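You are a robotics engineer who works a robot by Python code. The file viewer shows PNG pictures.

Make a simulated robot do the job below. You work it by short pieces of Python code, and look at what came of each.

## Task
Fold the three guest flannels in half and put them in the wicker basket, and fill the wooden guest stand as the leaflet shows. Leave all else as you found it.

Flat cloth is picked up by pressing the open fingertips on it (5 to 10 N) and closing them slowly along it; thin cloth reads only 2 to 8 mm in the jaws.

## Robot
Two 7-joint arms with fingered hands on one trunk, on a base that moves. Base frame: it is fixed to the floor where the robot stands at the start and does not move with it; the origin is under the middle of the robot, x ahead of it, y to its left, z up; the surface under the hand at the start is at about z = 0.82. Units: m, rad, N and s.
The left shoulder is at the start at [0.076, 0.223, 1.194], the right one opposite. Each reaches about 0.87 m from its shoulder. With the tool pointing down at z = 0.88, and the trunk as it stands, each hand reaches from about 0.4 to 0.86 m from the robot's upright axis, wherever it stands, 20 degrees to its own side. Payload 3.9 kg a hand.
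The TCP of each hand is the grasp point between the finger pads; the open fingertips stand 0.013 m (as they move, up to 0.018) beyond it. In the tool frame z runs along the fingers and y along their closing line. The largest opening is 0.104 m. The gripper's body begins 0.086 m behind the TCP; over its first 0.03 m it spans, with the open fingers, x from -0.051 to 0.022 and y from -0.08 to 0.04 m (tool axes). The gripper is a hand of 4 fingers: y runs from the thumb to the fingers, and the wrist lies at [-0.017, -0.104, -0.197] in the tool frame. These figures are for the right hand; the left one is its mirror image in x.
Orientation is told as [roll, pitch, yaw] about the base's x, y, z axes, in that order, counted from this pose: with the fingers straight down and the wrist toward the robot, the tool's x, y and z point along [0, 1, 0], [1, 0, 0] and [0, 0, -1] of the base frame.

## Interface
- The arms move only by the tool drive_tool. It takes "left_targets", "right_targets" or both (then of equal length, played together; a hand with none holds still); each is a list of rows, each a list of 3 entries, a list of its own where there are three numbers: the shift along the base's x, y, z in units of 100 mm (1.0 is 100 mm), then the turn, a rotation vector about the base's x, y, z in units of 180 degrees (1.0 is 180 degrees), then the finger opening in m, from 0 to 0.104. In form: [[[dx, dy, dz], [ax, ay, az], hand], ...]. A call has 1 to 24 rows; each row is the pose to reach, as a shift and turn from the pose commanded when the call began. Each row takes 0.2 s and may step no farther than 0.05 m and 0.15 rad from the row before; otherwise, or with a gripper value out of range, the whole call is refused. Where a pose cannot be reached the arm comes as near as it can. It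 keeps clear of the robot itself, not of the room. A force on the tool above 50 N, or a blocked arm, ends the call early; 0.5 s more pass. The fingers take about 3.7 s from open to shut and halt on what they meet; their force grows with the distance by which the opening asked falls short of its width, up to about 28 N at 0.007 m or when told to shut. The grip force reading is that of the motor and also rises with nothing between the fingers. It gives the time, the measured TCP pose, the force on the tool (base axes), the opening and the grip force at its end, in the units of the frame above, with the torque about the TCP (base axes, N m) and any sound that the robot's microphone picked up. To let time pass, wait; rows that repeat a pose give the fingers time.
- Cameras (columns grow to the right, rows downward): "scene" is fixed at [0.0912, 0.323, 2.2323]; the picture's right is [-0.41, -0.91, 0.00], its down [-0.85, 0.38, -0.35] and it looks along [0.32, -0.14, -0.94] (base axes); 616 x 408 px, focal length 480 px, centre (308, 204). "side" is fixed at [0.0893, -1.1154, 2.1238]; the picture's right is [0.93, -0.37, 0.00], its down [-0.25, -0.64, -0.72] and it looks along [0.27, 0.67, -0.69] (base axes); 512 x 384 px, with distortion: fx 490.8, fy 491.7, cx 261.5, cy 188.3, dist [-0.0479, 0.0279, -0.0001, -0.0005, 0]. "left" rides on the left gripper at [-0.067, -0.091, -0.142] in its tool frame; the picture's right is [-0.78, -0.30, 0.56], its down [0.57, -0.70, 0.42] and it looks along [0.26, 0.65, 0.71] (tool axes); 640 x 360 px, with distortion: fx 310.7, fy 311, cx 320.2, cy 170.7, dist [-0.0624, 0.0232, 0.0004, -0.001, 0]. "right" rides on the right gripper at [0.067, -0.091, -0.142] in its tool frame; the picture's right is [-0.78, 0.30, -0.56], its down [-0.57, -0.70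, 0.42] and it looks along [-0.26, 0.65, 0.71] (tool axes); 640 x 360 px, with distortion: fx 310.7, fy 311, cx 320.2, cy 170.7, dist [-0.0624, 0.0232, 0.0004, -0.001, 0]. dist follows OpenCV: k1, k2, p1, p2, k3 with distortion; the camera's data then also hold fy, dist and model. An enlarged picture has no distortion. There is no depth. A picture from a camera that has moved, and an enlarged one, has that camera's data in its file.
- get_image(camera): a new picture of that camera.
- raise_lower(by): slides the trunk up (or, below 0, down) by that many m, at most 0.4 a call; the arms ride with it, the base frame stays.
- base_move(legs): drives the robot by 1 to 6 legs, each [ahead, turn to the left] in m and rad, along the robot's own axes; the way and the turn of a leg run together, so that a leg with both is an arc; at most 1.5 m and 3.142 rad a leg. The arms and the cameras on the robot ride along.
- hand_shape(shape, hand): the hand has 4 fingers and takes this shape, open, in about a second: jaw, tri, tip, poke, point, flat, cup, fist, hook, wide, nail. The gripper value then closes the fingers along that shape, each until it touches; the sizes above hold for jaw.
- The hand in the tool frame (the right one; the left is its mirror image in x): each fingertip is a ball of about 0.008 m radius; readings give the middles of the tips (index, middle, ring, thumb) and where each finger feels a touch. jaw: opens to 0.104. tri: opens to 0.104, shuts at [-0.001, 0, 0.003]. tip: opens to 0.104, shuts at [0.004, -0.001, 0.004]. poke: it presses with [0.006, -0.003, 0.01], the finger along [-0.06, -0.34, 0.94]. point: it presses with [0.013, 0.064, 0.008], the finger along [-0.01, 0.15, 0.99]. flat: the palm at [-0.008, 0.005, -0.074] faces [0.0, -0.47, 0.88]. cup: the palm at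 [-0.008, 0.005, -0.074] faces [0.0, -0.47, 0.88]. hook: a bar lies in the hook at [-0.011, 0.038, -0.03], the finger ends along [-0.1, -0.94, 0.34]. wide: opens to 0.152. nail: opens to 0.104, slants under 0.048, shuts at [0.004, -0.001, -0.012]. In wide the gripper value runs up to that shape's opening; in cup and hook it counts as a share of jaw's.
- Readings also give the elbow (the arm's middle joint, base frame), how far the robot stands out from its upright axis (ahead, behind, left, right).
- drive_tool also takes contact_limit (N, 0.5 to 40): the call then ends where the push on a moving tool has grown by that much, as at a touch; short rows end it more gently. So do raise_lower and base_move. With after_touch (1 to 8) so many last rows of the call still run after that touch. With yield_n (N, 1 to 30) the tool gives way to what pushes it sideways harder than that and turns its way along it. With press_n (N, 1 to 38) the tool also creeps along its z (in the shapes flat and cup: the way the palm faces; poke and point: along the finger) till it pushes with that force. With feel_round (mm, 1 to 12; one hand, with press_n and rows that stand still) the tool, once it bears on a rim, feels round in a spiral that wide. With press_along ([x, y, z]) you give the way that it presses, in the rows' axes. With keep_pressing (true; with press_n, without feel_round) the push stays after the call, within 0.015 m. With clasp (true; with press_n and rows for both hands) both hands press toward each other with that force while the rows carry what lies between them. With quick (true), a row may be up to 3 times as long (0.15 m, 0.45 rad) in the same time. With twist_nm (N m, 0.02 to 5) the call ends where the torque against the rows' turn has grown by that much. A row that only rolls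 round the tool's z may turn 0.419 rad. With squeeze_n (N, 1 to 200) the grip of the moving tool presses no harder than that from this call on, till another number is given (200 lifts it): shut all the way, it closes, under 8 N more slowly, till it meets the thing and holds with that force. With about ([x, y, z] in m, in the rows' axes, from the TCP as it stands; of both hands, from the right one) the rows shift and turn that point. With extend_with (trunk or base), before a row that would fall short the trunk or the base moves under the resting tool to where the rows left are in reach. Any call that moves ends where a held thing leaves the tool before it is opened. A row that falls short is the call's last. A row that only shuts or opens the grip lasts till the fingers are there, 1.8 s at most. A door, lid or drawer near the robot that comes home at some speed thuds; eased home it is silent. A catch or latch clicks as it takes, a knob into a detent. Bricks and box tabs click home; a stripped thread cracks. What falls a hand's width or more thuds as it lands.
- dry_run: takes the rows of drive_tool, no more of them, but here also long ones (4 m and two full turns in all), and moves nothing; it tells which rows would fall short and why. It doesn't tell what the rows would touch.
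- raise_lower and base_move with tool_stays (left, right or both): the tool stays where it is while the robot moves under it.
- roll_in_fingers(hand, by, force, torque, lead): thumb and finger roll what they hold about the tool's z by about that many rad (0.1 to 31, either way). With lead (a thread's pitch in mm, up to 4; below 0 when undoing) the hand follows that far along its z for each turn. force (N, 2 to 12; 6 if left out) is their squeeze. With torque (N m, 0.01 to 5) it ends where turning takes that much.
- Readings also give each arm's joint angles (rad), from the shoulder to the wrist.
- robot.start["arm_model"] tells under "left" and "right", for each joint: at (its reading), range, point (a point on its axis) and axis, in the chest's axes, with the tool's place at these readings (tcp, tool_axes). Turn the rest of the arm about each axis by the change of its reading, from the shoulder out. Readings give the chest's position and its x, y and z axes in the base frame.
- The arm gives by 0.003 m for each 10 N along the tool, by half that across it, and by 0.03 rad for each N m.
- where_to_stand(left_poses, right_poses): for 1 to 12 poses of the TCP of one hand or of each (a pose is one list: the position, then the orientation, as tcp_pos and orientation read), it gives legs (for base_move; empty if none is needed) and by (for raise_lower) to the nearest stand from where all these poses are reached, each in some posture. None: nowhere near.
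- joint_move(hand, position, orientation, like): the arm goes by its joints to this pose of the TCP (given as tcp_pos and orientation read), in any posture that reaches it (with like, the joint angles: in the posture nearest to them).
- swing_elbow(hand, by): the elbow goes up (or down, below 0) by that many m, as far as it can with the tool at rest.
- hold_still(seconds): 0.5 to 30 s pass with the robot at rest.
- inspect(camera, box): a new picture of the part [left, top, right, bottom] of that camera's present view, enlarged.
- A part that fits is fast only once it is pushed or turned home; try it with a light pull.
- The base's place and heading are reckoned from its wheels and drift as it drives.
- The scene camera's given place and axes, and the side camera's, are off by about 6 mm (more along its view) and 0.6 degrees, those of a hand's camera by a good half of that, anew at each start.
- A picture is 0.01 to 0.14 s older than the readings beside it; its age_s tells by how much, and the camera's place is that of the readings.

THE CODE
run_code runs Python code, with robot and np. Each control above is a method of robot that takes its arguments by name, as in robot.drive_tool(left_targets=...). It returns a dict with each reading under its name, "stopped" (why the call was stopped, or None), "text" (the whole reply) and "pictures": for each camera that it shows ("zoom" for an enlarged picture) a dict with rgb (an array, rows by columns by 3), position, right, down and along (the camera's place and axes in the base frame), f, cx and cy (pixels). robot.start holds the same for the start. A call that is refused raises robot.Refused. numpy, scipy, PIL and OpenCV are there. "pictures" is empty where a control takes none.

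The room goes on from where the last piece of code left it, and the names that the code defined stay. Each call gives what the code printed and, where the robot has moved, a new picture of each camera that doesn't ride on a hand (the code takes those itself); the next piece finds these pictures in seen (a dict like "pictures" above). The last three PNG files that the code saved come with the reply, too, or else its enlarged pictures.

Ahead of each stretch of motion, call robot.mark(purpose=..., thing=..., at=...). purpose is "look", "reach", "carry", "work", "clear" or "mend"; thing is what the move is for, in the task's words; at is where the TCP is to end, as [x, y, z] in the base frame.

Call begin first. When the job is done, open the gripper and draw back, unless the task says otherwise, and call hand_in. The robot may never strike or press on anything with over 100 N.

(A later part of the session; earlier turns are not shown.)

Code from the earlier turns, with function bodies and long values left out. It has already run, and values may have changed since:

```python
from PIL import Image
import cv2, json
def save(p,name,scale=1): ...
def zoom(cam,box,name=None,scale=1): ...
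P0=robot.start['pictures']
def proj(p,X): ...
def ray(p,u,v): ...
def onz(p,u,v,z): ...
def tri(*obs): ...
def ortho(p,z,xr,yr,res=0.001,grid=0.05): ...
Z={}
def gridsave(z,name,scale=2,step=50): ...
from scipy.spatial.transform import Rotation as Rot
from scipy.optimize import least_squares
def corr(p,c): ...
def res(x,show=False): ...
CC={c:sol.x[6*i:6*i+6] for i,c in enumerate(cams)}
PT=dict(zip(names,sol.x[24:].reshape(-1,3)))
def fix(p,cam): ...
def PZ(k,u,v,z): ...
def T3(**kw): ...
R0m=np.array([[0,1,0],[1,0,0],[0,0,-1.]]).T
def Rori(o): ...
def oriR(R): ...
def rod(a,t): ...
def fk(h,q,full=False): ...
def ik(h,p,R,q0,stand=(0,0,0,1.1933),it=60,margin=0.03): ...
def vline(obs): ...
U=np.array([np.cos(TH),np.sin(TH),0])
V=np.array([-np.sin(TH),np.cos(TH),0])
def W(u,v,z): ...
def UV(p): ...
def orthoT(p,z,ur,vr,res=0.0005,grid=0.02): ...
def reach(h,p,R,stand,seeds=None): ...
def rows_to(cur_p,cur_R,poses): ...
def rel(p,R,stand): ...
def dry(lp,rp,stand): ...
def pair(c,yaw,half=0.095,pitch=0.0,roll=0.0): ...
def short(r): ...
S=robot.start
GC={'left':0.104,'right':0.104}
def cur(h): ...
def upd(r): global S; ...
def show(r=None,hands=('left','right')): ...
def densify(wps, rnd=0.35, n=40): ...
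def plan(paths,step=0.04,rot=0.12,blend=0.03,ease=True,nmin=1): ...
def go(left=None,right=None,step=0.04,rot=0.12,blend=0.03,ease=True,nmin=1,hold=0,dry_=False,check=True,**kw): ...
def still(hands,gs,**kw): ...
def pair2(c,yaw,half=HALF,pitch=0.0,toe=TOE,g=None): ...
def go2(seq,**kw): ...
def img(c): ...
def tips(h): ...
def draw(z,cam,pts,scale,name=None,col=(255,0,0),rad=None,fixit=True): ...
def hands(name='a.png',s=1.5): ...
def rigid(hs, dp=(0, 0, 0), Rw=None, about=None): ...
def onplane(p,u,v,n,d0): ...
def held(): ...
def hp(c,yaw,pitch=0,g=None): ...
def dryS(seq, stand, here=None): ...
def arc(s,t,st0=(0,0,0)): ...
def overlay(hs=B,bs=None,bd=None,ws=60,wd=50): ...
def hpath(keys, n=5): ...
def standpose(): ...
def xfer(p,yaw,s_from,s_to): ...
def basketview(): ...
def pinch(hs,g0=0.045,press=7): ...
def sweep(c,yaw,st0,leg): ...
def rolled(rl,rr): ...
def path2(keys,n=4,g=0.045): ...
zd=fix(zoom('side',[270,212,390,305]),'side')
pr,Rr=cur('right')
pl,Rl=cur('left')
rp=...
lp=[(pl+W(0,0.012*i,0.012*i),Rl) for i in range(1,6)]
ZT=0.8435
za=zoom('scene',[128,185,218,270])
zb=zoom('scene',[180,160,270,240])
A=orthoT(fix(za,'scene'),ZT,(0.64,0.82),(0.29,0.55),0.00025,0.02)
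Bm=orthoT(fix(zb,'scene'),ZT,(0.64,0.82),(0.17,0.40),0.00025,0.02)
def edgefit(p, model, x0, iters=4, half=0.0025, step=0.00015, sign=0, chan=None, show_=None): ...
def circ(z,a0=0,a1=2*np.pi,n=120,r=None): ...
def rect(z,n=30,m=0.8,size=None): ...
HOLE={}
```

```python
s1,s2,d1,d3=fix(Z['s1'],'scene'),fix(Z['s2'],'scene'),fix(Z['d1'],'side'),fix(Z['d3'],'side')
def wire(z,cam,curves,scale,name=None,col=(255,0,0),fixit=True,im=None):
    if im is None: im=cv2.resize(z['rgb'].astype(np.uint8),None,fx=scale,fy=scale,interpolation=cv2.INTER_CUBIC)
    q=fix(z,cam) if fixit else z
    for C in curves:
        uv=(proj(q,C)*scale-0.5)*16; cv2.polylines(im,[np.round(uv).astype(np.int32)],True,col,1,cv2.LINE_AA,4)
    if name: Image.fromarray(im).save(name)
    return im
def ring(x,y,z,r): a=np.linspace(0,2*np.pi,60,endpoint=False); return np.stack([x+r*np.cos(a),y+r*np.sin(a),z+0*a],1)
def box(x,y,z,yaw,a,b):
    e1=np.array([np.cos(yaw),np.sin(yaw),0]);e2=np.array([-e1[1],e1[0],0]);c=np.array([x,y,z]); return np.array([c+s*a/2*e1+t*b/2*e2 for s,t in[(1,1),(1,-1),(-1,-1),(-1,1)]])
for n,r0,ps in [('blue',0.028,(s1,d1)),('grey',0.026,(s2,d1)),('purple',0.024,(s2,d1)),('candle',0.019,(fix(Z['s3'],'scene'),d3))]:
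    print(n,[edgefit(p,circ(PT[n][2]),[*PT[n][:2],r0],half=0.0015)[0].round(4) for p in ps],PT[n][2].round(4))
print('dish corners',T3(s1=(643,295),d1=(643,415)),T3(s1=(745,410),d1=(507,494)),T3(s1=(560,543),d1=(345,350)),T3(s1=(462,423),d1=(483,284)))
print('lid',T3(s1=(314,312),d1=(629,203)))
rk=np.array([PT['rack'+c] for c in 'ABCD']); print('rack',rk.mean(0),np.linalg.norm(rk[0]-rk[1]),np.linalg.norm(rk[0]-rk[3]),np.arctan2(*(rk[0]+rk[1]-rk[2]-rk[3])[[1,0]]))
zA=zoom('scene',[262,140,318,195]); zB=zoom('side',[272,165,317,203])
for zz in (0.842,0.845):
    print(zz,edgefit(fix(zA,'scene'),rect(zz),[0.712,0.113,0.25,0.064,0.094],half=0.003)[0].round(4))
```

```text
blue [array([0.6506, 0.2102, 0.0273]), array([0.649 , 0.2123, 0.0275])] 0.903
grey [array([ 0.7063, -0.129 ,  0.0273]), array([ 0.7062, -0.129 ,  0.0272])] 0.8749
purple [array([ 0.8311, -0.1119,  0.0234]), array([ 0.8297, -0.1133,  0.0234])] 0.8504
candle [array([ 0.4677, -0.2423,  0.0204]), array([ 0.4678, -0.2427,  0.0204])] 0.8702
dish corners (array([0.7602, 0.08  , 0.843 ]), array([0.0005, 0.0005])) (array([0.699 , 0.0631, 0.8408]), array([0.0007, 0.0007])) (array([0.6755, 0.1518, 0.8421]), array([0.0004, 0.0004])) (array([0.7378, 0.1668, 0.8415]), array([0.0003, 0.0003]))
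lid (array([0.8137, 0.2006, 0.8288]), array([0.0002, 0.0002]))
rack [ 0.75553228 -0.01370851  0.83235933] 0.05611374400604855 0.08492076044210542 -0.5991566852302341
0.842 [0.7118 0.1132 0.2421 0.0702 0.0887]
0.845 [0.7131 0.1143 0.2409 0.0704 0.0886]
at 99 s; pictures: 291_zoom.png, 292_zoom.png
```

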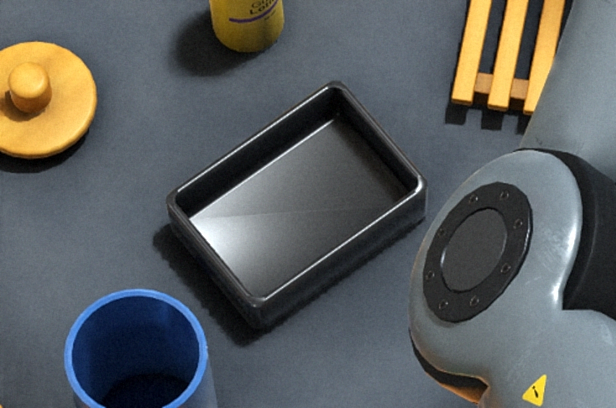

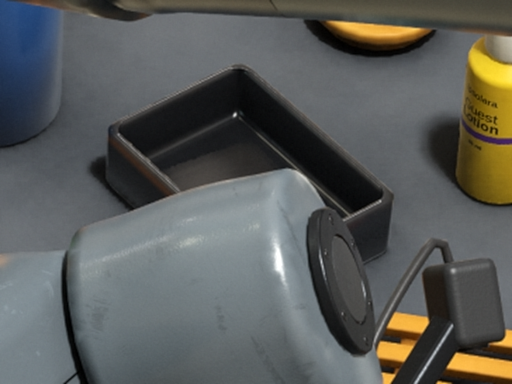

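```python
Image.fromarray(np.hstack([orthoT(fix(zA,'scene'),0.842,(0.66,0.79),(-0.04,0.11),0.00025,0.01),orthoT(d1,0.842,(0.66,0.79),(-0.04,0.11),0.00025,0.01)])).save('a.png')
Image.fromarray(np.hstack([orthoT(s2,0.849,(0.79,0.88),(-0.39,-0.27),0.0002,0.01),orthoT(d3,0.849,(0.79,0.88),(-0.39,-0.27),0.0002,0.01)])).save('b.png')
cv=[ring(*PT['blue'],0.0277),ring(*PT['blue'][:2],0.818,0.0277),ring(*PT['grey'],0.026),ring(*PT['purple'],0.024),ring(0.8137,0.2006,0.8288,0.027)]+[ring(*PT[k],0.0095) for k in('teal','yellow','pink')]+[ring(*PT[k][:2],0.818,0.015) for k in('teal','yellow','pink')]
wire(Z['d1'],'side',cv,2.5,'c.png');
```

```text
at 99 s; pictures: a.png, b.png, c.png
```

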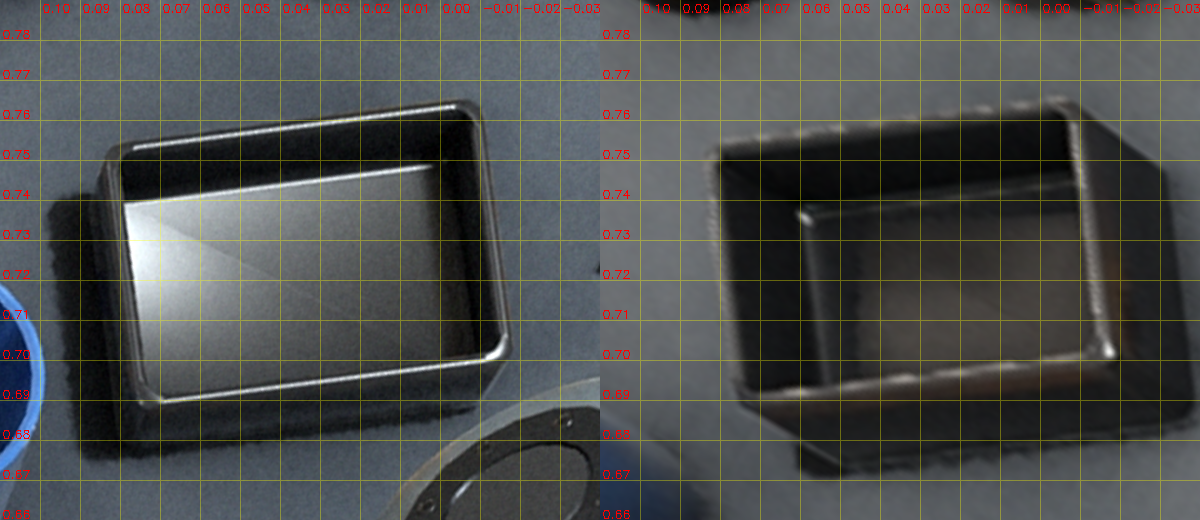

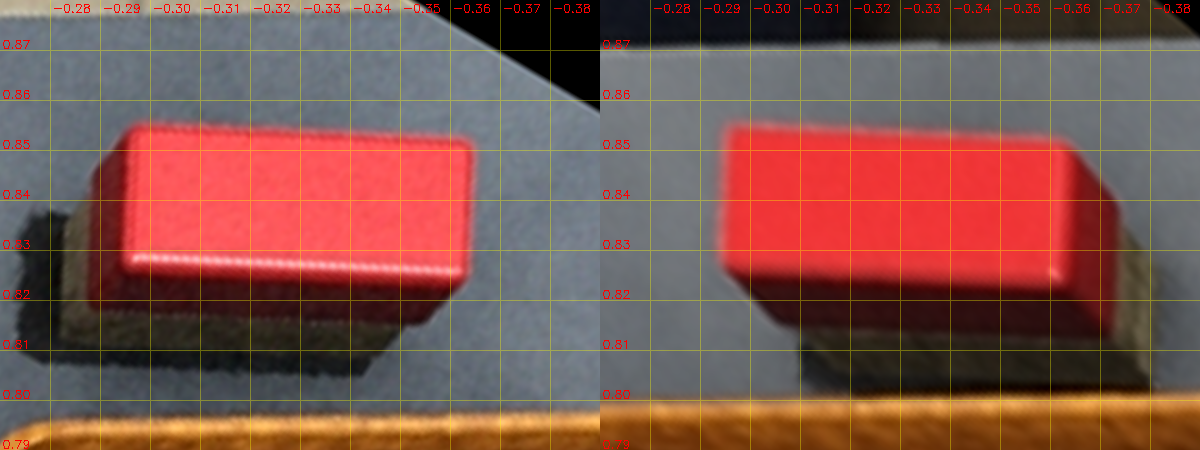

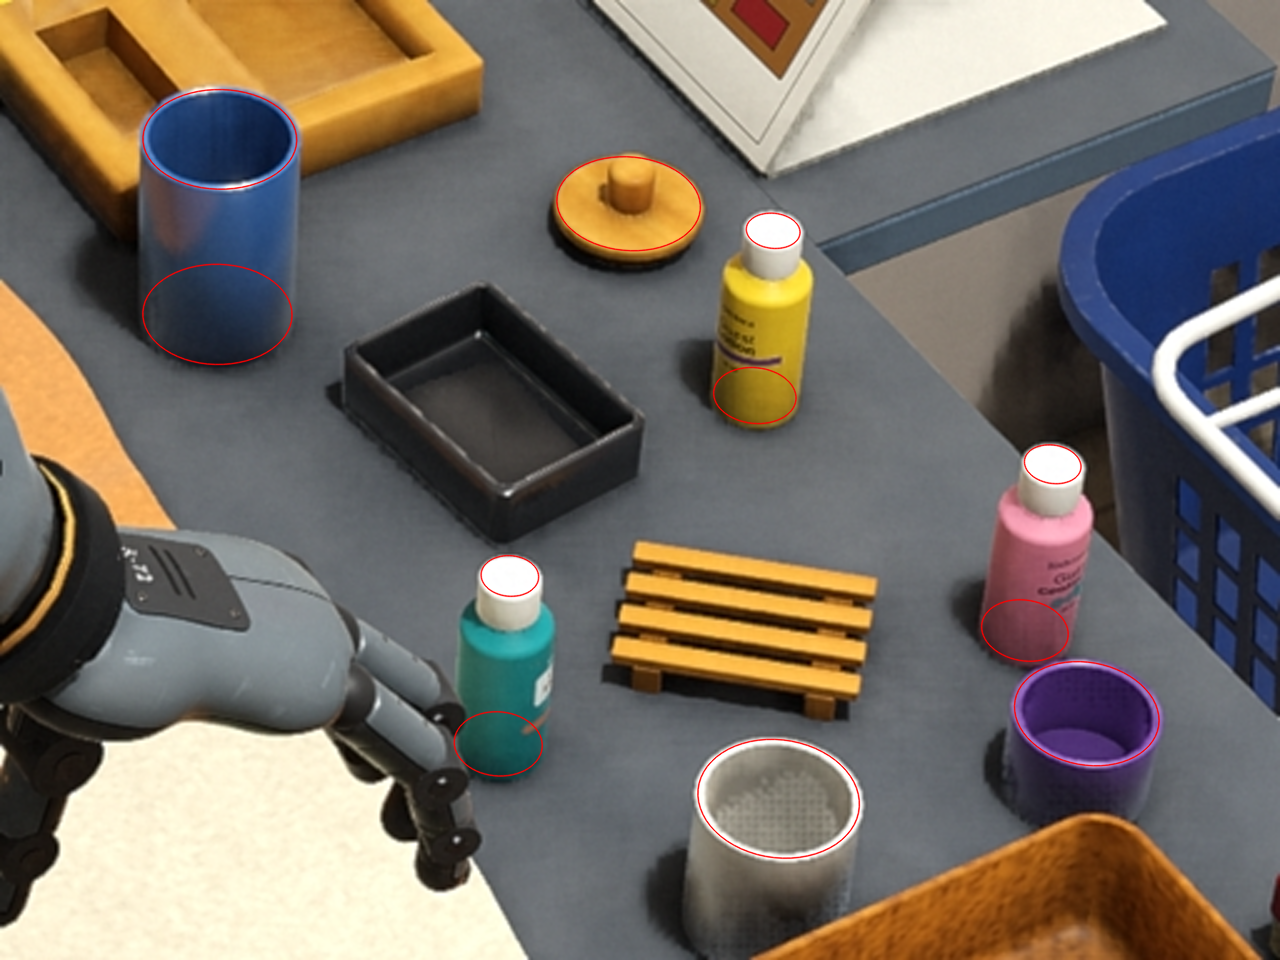

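```python
ZTAB=0.8182
OB={'blue':[0.6502,0.2112,0.0287,0.903],'teal':[0.6568,-0.0259,0.016,0.899],'grey':[0.7063,-0.129,0.027,0.875],'candle':[0.4678,-0.2425,0.0204,0.878],
    'yellow':[0.8163,0.0979,0.016,0.899],'pink':[0.850,-0.0447,0.016,0.899],'purple':[0.8308,-0.1128,0.025,0.8505],'lid':[0.8137,0.2006,0.028,0.846]}
def cyl_d(P_,o):
    dr=np.linalg.norm(P_[:,:2]-o[:2],axis=1)-o[2]; dz=P_[:,2]-o[3]
    return np.where((dr>0)&(dz>0),np.hypot(dr,dz),np.maximum(dr,dz))
def hand_spheres(h,g):
    # rough hand model in the tool frame (right hand; mirrored for the left)
    a=g/2+0.008; k=0.034+0.27*g; out=[]
    for x in(0.011,-0.011,-0.034):
        for (y,z,r_) in[(a,0.003,0.0085),((a+k)/2+0.004,-0.012,0.010),(k,-0.03,0.011),((k+0.036)/2,-0.052,0.011),(0.034,-0.072,0.012)]: out.append((x,y,z,r_))
    t=0.036+0.17*g
    for (y,z,r_) in[(-a,0.002,0.009),(-(a+t)/2-0.003,-0.016,0.011),(-t,-0.036,0.014),(-(t+0.035)/2,-0.062,0.017),(-0.035,-0.088,0.018)]: out.append((0.002,y,z,r_))
    for x in(0.0,-0.028):
        for (y,z) in[(0.012,-0.09),(-0.02,-0.108),(-0.05,-0.128)]: out.append((x,y,z,0.024))
    out.append((0.067,-0.091,-0.142,0.022)); A=np.array(out)
    if h=='left': A[:,0]*=-1
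    return A
def clearance(h,wps,skip=(),verbose=True,heldpts=None):
    pl=plan({h:wps},0.02,0.06,0.03,False)[h]; q=np.array(S[h+'_joint angles']); st=(*standpose(),S['chest position'][2]); res={}
    for p,R,g in pl:
        q,e,pts=ik(h,p,R,q,st,margin=0.0); Hs=hand_spheres(h,g); Hp=p+Hs[:,:3]@R.T
        t=np.linspace(0,1,8)[:,None]; Ap=np.vstack([pts[1]+(pts[3]-pts[1])*t,pts[3]+(pts[5]-pts[3])*t]); Ar=np.r_[np.full(7,0.05),0.058,np.full(7,0.045),0.065]
        groups=[('hand',Hp,Hs[:,3]),('arm',Ap,Ar)]
        if heldpts is not None: groups.append(('held',p+heldpts@R.T,np.zeros(len(heldpts))))
        for nm,Pp,rr in groups:
            d={k:(cyl_d(Pp,np.array(o))-rr).min() for k,o in OB.items() if k not in skip}
            u_,v_=Pp@U,Pp@V
            d['wall']=(np.hypot(np.maximum(0.569-v_,0),np.maximum(0.38-u_,0))-rr).min()
            m=v_+rr>0.09
            if m.any(): d['leaflet']=(((0.886-u_)*0.868+(Pp[:,2]-0.82)*0.497-rr)[m]).min()
            if nm=='arm': d['table']=(Pp[:,2]-rr-0.87).min()
            for k,x in d.items(): res[nm+'-'+k]=min(res.get(nm+'-'+k,9),x)
        res['ikerr']=max(res.get('ikerr',0),e)
    if verbose: print(h,{k:round(float(x),3) for k,x in res.items() if x<0.03},'elbow',pts[3].round(3),'q',q.round(2))
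    return res
def Ry(yaw,pitch=0,roll=0): return rod([0,0,1],yaw)@rod([0,1,0],pitch)@rod([1,0,0],roll)@R0m
DISH=dict(c=W(0.727,0.033,0),yaw=0.2425)
st_now=standpose()
pk,yk=xfer(np.array([0.42,-0.33,1.0]),0.0,(0,0,0),st_now)
lp=[(W(0.72,-0.25,0.985),Ry(-1.2),0.082),(W(0.72,-0.03,0.975),Ry(-0.05)),(DISH['c']+[0,0,0.945],Ry(DISH['yaw'])),(DISH['c']+[0,0,0.885],Ry(DISH['yaw']))]
rp=[(W(0.53,-0.39,0.97),Ry(-1.2),0.05),(W(0.36,-0.49,1.0),Ry(-0.85)),(pk,Ry(yk)),(pk,Ry(yk))]
clearance('left',lp); clearance('right',rp); print(UV(pk)); go(lp,rp,dry_=True);
```

```text
left {'hand-yellow': 0.019, 'ikerr': 0.0} elbow [0.341 0.297 0.977] q [-0.25  0.7   0.12  2.15  0.19 -1.52  1.01]
right {'ikerr': 0.029} elbow [-0.188 -0.439  1.216] q [ 2.32  2.33 -2.57  2.51  1.03 -0.98  0.74]
[ 0.173  -0.5571  1.    ]
N 22 every row is in reach
at 99 s; pictures: scene, side
```

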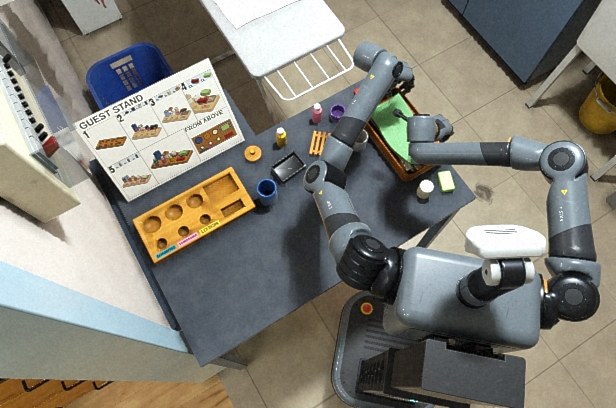

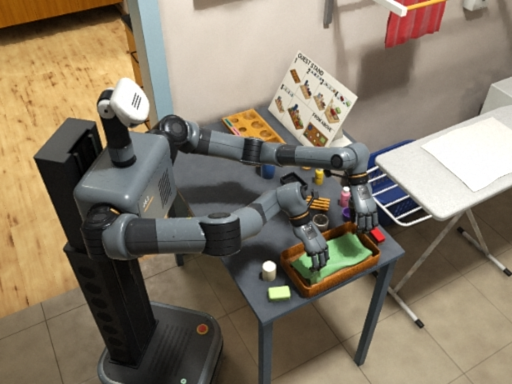

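```python
pk,yk=xfer(np.array([0.53,-0.30,0.96]),0.1,(0,0,0),st_now)
rp=[(W(0.53,-0.40,0.96),Ry(-1.2),0.05),(W(0.35,-0.53,0.965),Ry(-0.7)),(pk*0.7+0.3*W(0.35,-0.53,0.965),Ry(yk-0.05)),(pk,Ry(yk))]
clearance('right',rp)
robot.mark(purpose='reach',thing='soap dish',at=[float(x) for x in DISH['c']+[0,0,0.838]])
r=go(lp,rp,step=0.04,rot=0.13); show(); a=img('left'); save(a,'a.png',2); zs,zd=overlay(hs=['left'],ws=55,wd=45); print(S['left_fingertips'])
```

```text
right {'ikerr': 0.0} elbow [-0.076 -0.508  1.301] q [ 1.83  1.75 -2.24  2.28  0.84 -0.61  1.17]
t 103.7 stopped None base [0.0786, -0.0206, -0.61] chest [0.081, -0.0218, 1.194]
left uv [0.7277 0.0337 0.8858] xyz [0.7192, 0.1159, 0.8858] ori [-0.002, -0.002, 0.238] F [0.0, 0.0, -0.3] gap 0.083 gf 0.1 elb [0.3421, 0.2988, 0.978] q [-0.25, 0.705, 0.127, 2.154, 0.201, -1.513, 1.009]
right uv [ 0.2755 -0.6081  0.9591] xyz [0.3426, -0.573, 0.9591] ori [0.002, 0.002, -0.515] F [0.2, 0.1, 0.0] gap 0.0493 gf 0.0 elb [-0.077, -0.5081, 1.2967] q [1.787, 1.754, -2.189, 2.281, 0.848, -0.618, 1.162]
  > left joints allow a turn about the tool's z of: [4.189, -0.698]
  > right joints allow a turn about the tool's z of: [2.094, -0.349]
[[-0.0112, 0.0481, 0.0033], [0.0108, 0.0489, 0.0047], [0.0338, 0.0494, 0.0001], [-0.0001, -0.0505, 0.0028]]
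at 104 s; pictures: scene, side, a.png, b.png, c.png
```

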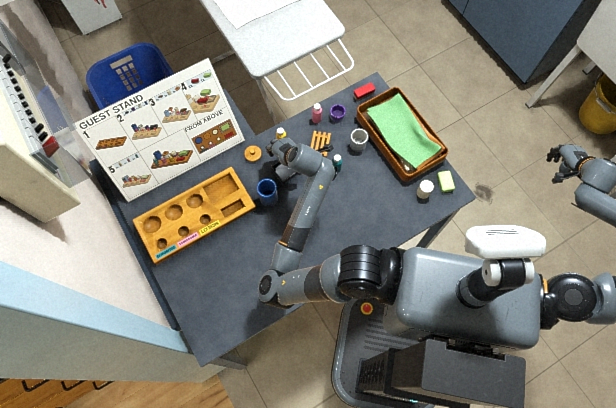

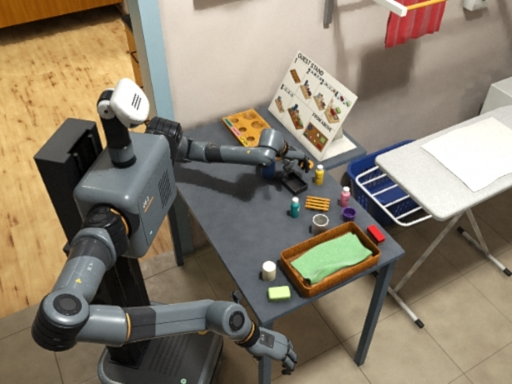

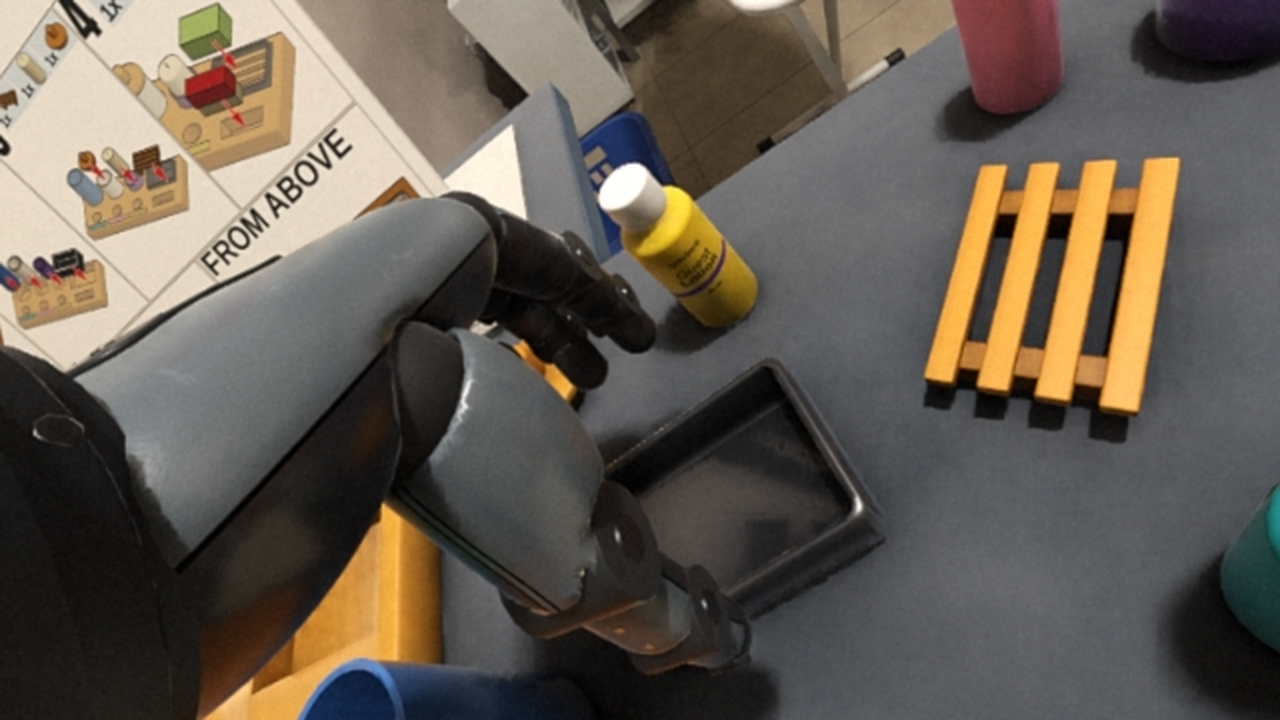

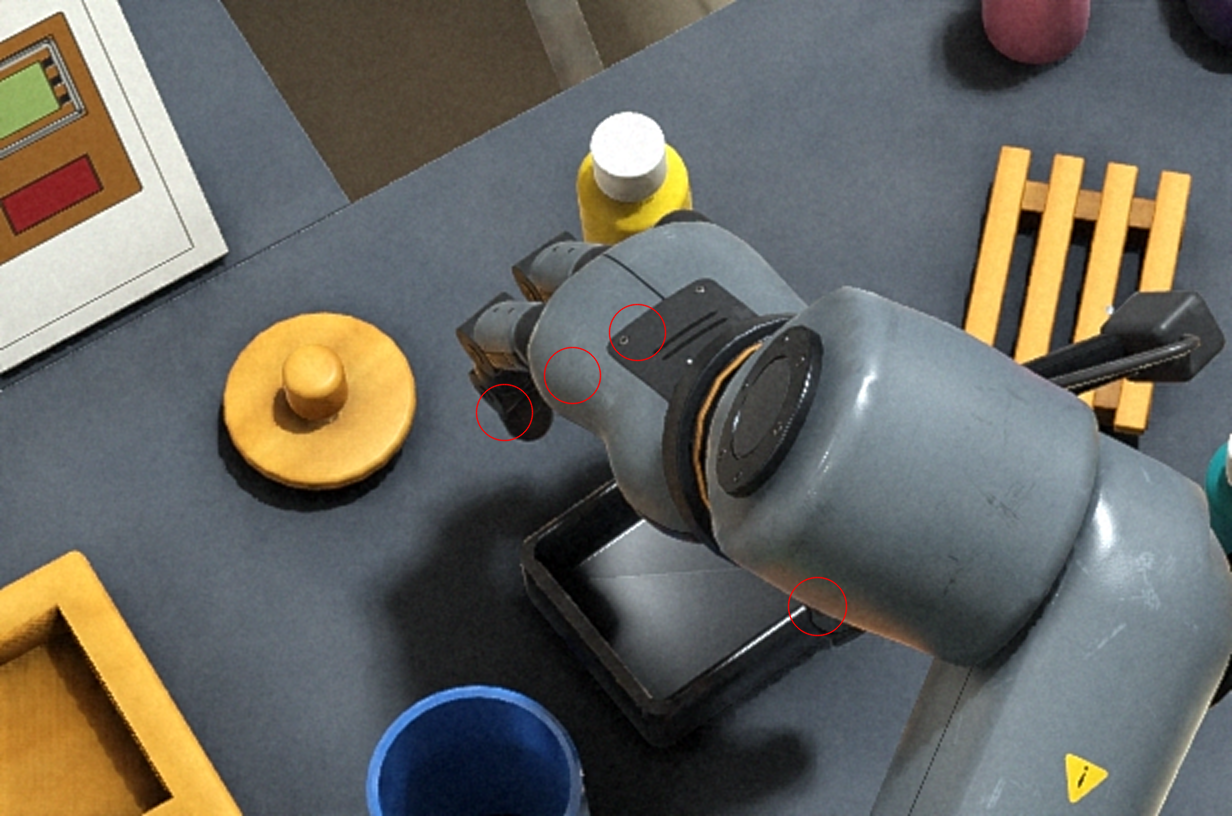

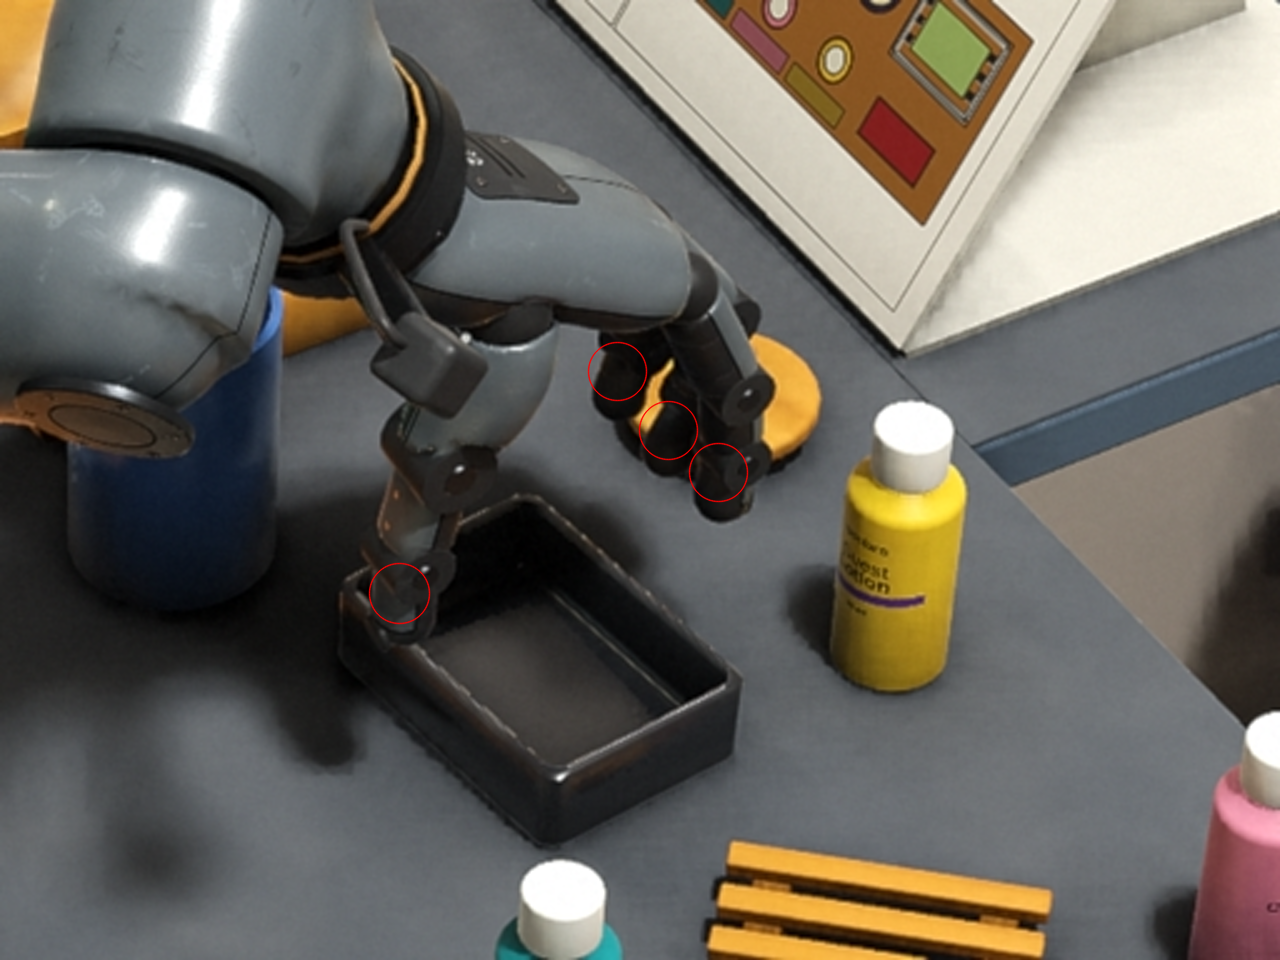

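```python
# camera mount correction in the tool frame, from the start fit
Rs=Rori(robot.start['left_orientation']); MOUNT=np.r_[Rs.T@CC['left'][:3],Rs.T@CC['left'][3:]]
def mfix(p,R=None):
    R=cur('left')[1] if R is None else R; return corr(p,np.r_[R@MOUNT[:3],R@MOUNT[3:]])
def pnp(p,obs,scale):
    def rs(c): 
        q=corr(p,c); return np.r_[np.concatenate([(proj(q,X)[0]*scale-uv)/1.5 for X,uv in obs]),c[:3]/0.008,c[3:5]/0.008,c[5]/0.02]
    s=least_squares(rs,np.zeros(6),x_scale=0.001); return s.x,rs(s.x)[:-6].round(1)
def tool_off(p,c):
    t=cur('left')[0]; pos=np.array(p['position']); return pos+c[:3]+Rot.from_rotvec(c[3:]).as_matrix()@(t-pos)-t
am=mfix(a)
obs=[(PT['rackA'],(981,165)),(PT['rackB'],(1180,158)),(PT['rackC'],(1139,410)),(PT['rackD'],(924,378)),(PT['yellow'],(623,186))]
c,e=pnp(am,obs,2); print(e,(c[:3]*1000).round(1),np.degrees(c[3:]).round(2),'true-told uv',UV(tool_off(am,c)))
T=tips('left')
Y,e=tri((fix(zs,'scene'),523/2,413/2),(fix(zd,'side'),618/2.5,391/2.5)); print('ring true-told',UV(Y-T[2]),e)
z=zoom('left',[270,130,350,210]); draw(mfix(z),'left',T,2,'a.png',rad=0.008,fixit=False); draw(z,'left',T,2,'b.png',rad=0.008,fixit=False);
```

```text
[ 0.8 -0.1 -0.5 -1.2 -0.7  0.7  0.6  0.3  0.   0.2] [-3.4 -1.8 -1.6] [-0.54 -0.19  0.27] true-told uv [-0.0036 -0.0025 -0.0021]
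ring true-told [-0.0022 -0.0048 -0.0023] [0.00025518518825183963, 0.00025518518825216755]
at 104 s; pictures: a.png, b.png
```

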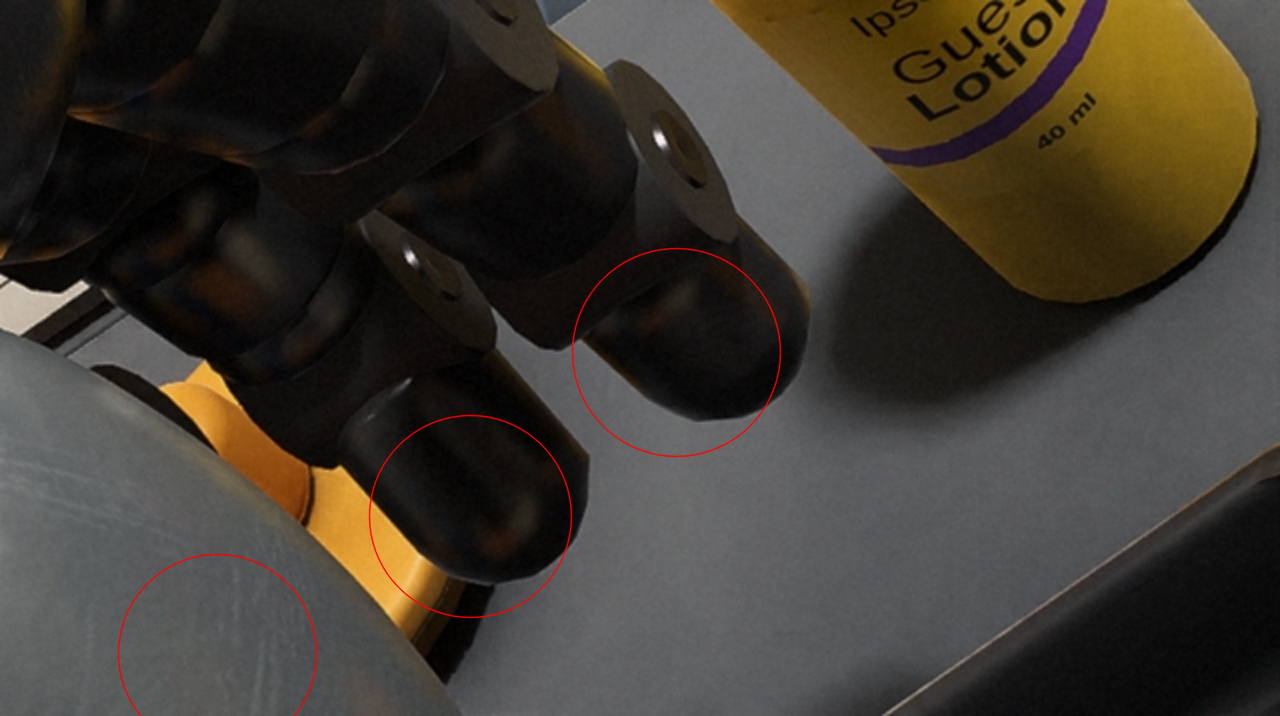

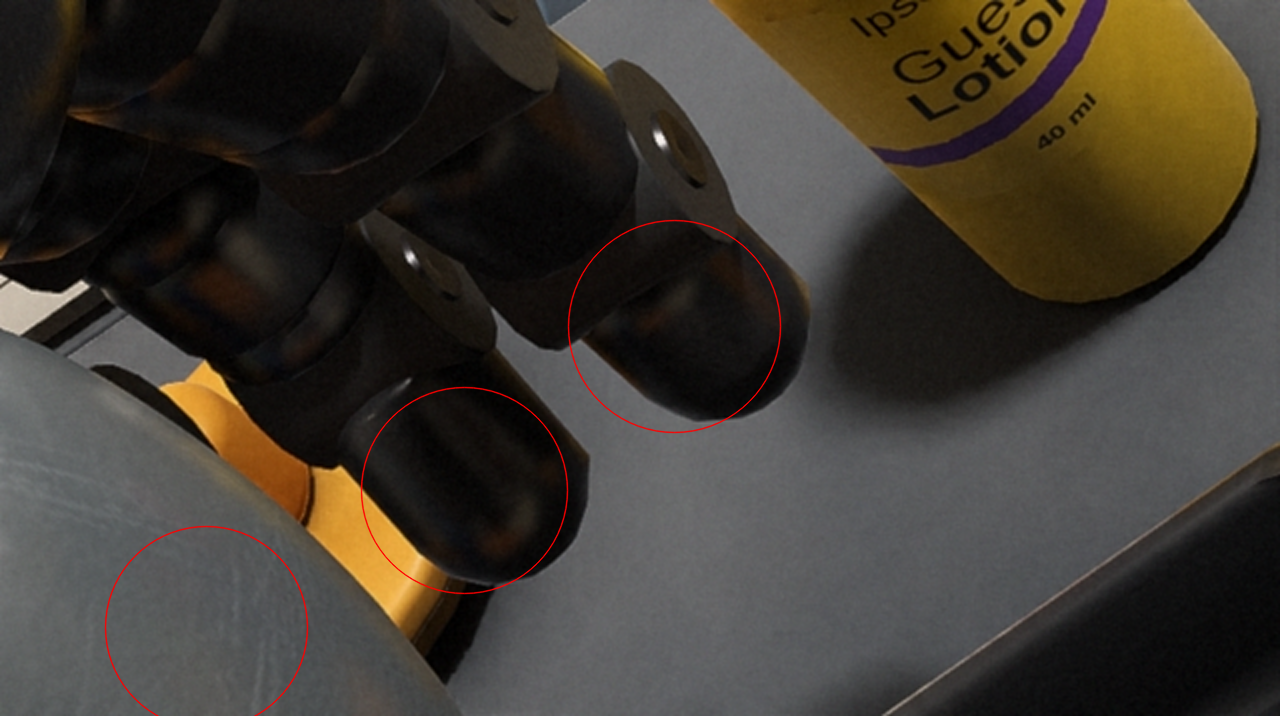

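```python
OFF=W(-0.0025,-0.004,-0.002)
def told(p): return np.array(p)-OFF
def grip(n=10,h='left'):
    r=upd(robot.drive_tool(**{h+'_targets':[[[0,0,0],[0,0,0],0.0]]*2},squeeze_n=n)); GC[h]=0.0; return r
def views(c=None,ws=40,wd=35):
    c=cur('left')[0] if c is None else np.array(c)
    a_=proj(P0['scene'],c)[0]; b_=proj(P0['side'],c)[0]
    zs=zoom('scene',[a_[0]-ws,a_[1]-ws*0.662,a_[0]+ws,a_[1]+ws*0.662]); zd=zoom('side',[b_[0]-wd,b_[1]-wd*0.75,b_[0]+wd,b_[1]+wd*0.75]); zl=zoom('left',[230,70,590,340])
    return zs,zd,zl
def savev(vs):
    save(vs[2],'a.png',2); save(vs[0],'b.png',2); save(vs[1],'c.png',2.5)
L_=('left',)
r=go([(told(DISH['c']+[0,0,0.868]),Ry(DISH['yaw']),0.08),(told(DISH['c']+[0,0,0.841]),Ry(DISH['yaw']),0.08)],step=0.018,blend=0.005); show(hands=L_)
r=grip(10); show(hands=L_); print(S['left_fingertips']); vs=views(ws=55,wd=45); savev(vs)
```

```text
t 104.9 stopped None base [0.0786, -0.0206, -0.61] chest [0.0809, -0.0218, 1.194]
left uv [0.7288 0.0367 0.8427] xyz [0.72, 0.119, 0.8427] ori [0.0, -0.002, 0.246] F [0.2, 0.3, 0.0] gap 0.0796 gf 0.1 elb [0.328, 0.2961, 0.9712] q [-0.278, 0.665, 0.075, 2.075, 0.131, -1.403, 1.03]
  > left joints allow a turn about the tool's z of: [4.189, -3.142]
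t 109.3 stopped None base [0.0786, -0.0206, -0.61] chest [0.081, -0.0219, 1.194]
left uv [0.729  0.0365 0.8427] xyz [0.7202, 0.1188, 0.8427] ori [0.0, -0.002, 0.248] F [0.3, -0.4, -0.3] gap 0.0027 gf 10.1 elb [0.328, 0.296, 0.97] q [-0.276, 0.665, 0.073, 2.073, 0.131, -1.405, 1.031]
  > left_touch: [[-0.006, -0.0117, 0.0009], -, -, [0.0004, -0.0145, 0.0016]]
  > left joints allow a turn about the tool's z of: [4.189, -3.142]
[[-0.0057, -0.006, 0.001], [0.0114, -0.0042, 0.0019], [0.0287, -0.0004, 0.0002], [-0.0002, -0.0221, 0.0018]]
at 109 s; pictures: scene, side, a.png, b.png, c.png
```

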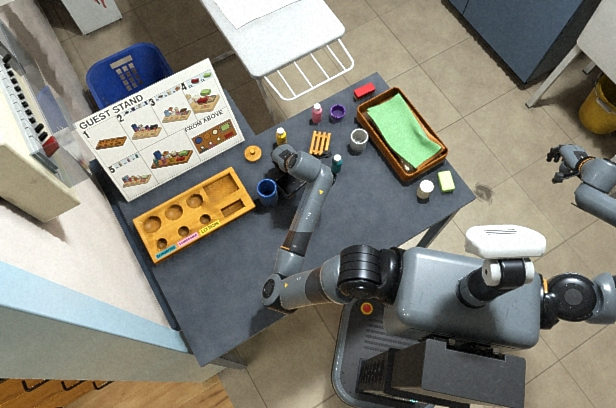

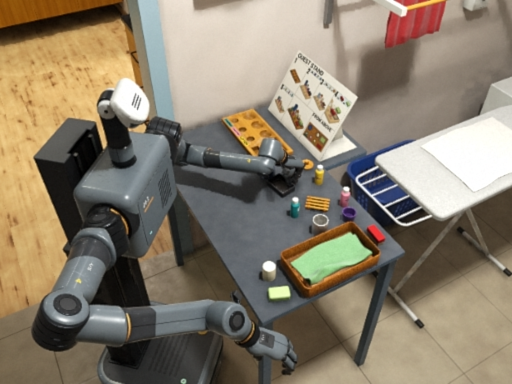

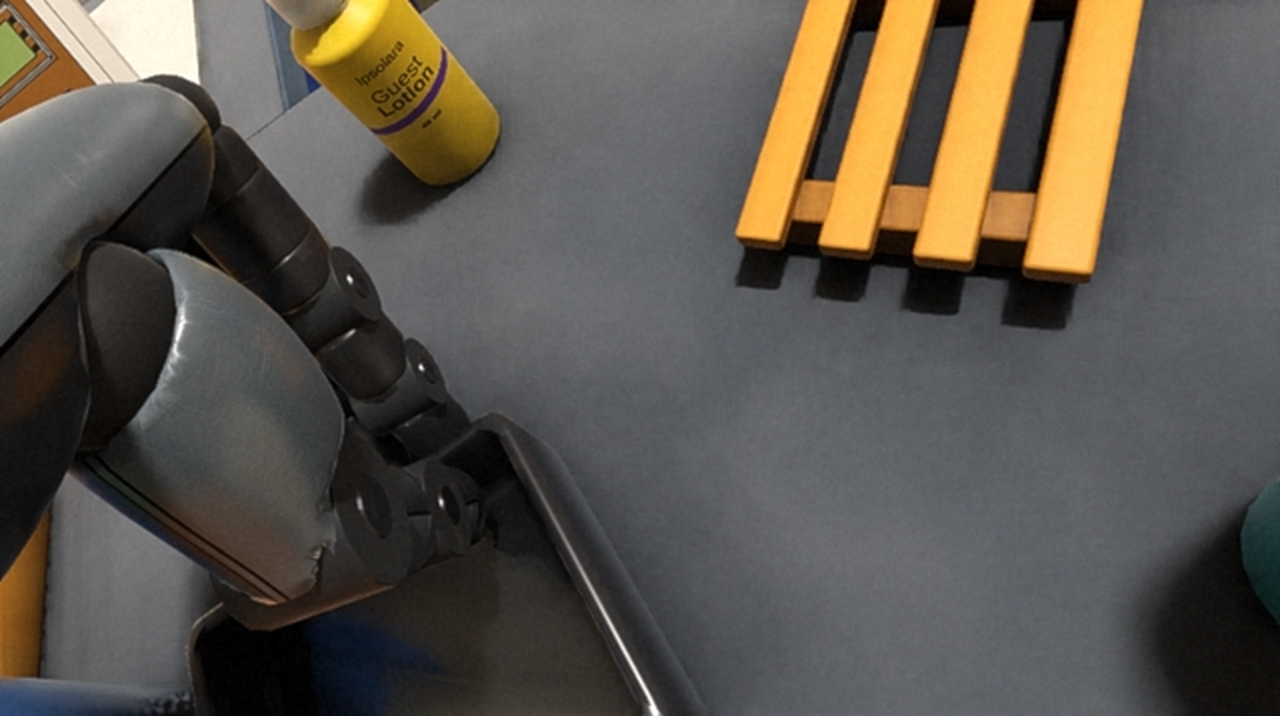

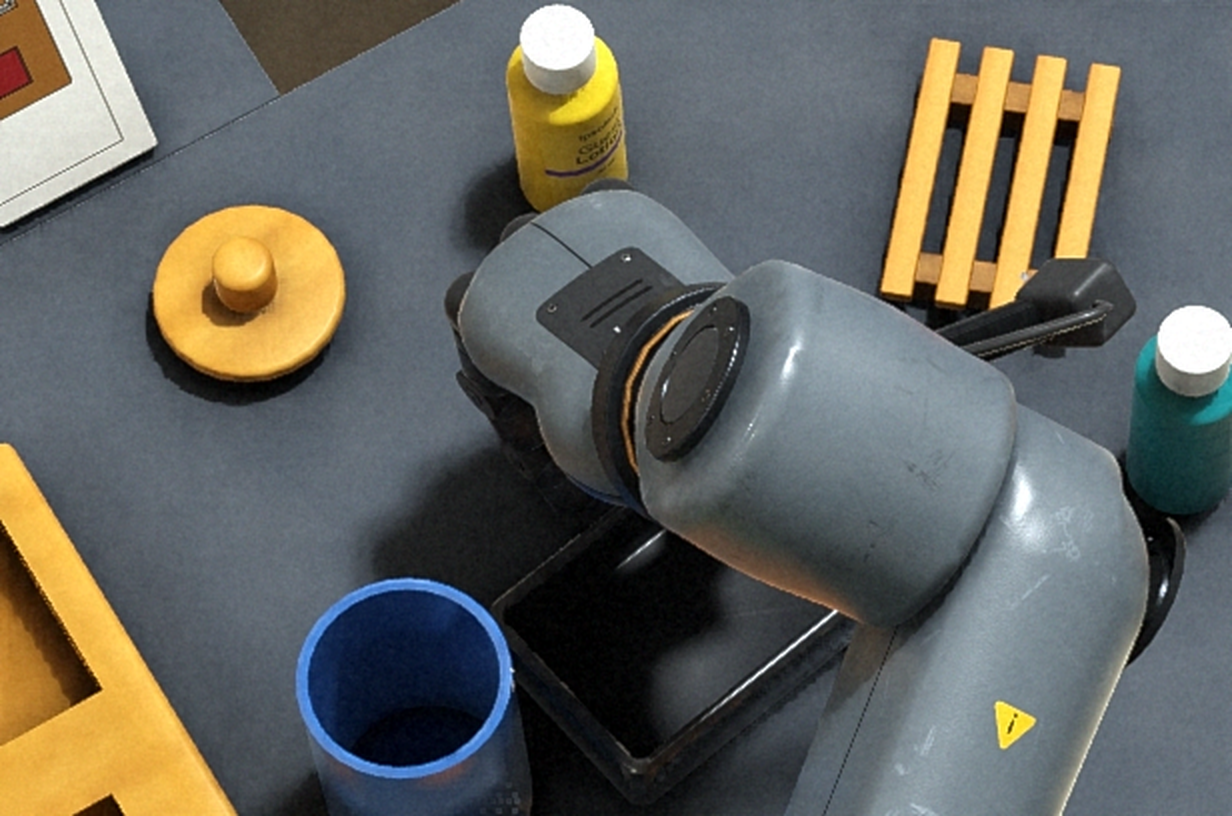

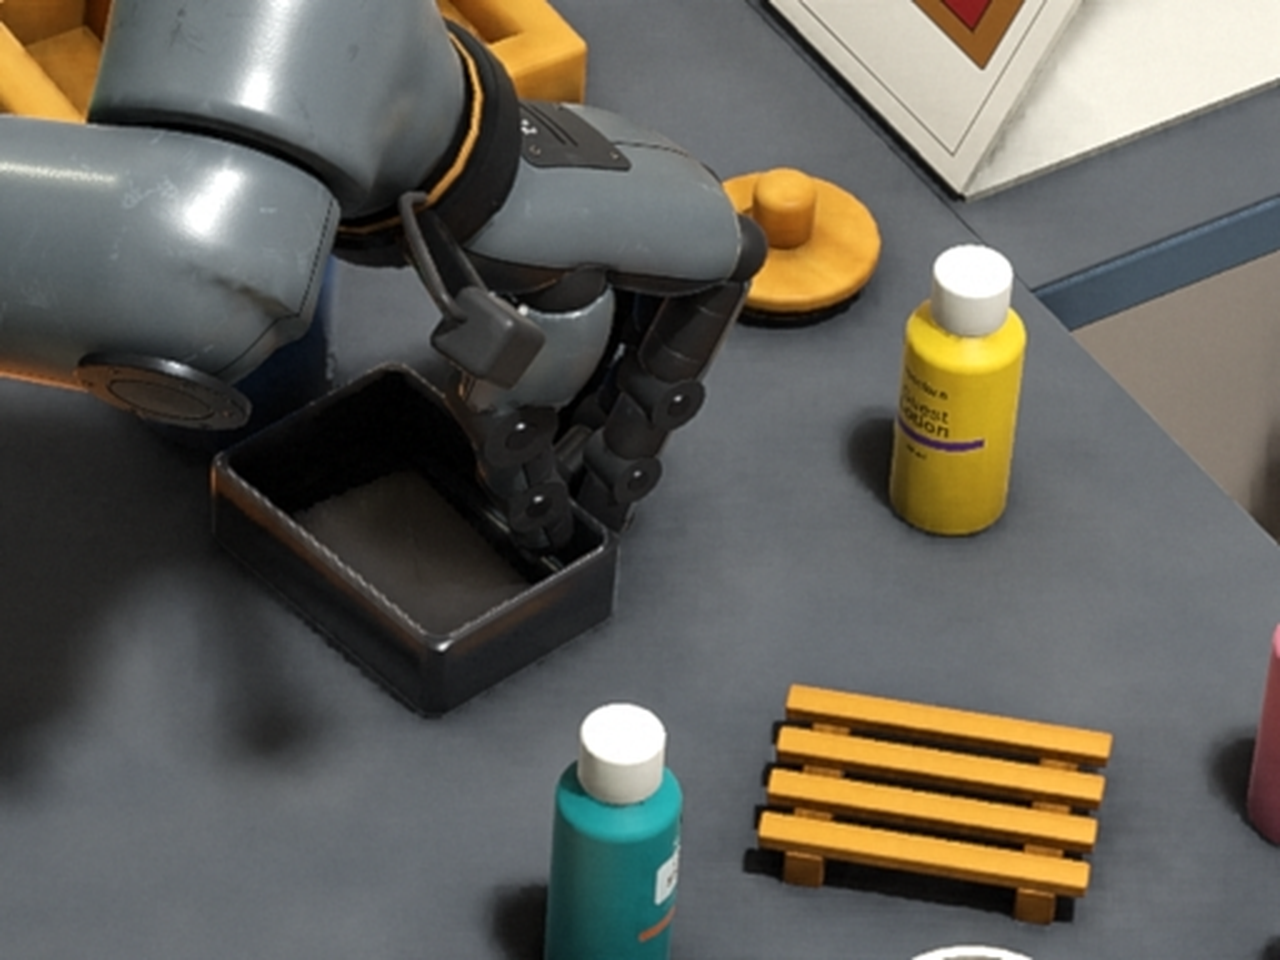

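```python
zs,zd=fix(vs[0],'scene'),fix(vs[1],'side')
print('blue',tri((zs,404/2,678/2),(fix(Z['d1'],'side'),220/2.5,139/2.5))[0].round(4),edgefit(zs,circ(0.903),[0.6506,0.2102,0.0273],half=0.003)[0].round(4))
for nm,ps,pd in [('FL',(493,608),(398,366)),('NL',(632,770),(217,459))]:
    X,e=tri((zs,ps[0]/2,ps[1]/2),(zd,pd[0]/2.5,pd[1]/2.5)); print(nm,UV(X),np.round(e,4))
print([UV(onz(zd,p[0]/2.5,p[1]/2.5,0.842)) for p in[(440,648),(615,537)]])
Image.fromarray(np.hstack([orthoT(zs,0.842,(0.62,0.75),(-0.03,0.12),0.00025,0.01),orthoT(zd,0.842,(0.62,0.75),(-0.03,0.12),0.00025,0.01)])).save('a.png')
T=tips('left')+OFF; c=T.mean(0); b_=proj(P0['side'],c)[0]
draw(zoom('side',[b_[0]-20,b_[1]-18,b_[0]+20,b_[1]+12]),'side',T,2,'b.png',rad=0.008);
```

```text
blue [0.6511 0.2122 0.9024] [0.6512 0.2103 0.0274]
FL [0.701  0.0975 0.8423] [0.0004 0.0004]
NL [0.6388 0.088  0.8422] [0. 0.]
[array([ 0.6554, -0.0036,  0.842 ]), array([0.7178, 0.011 , 0.842 ])]
at 109 s; pictures: a.png, b.png
```

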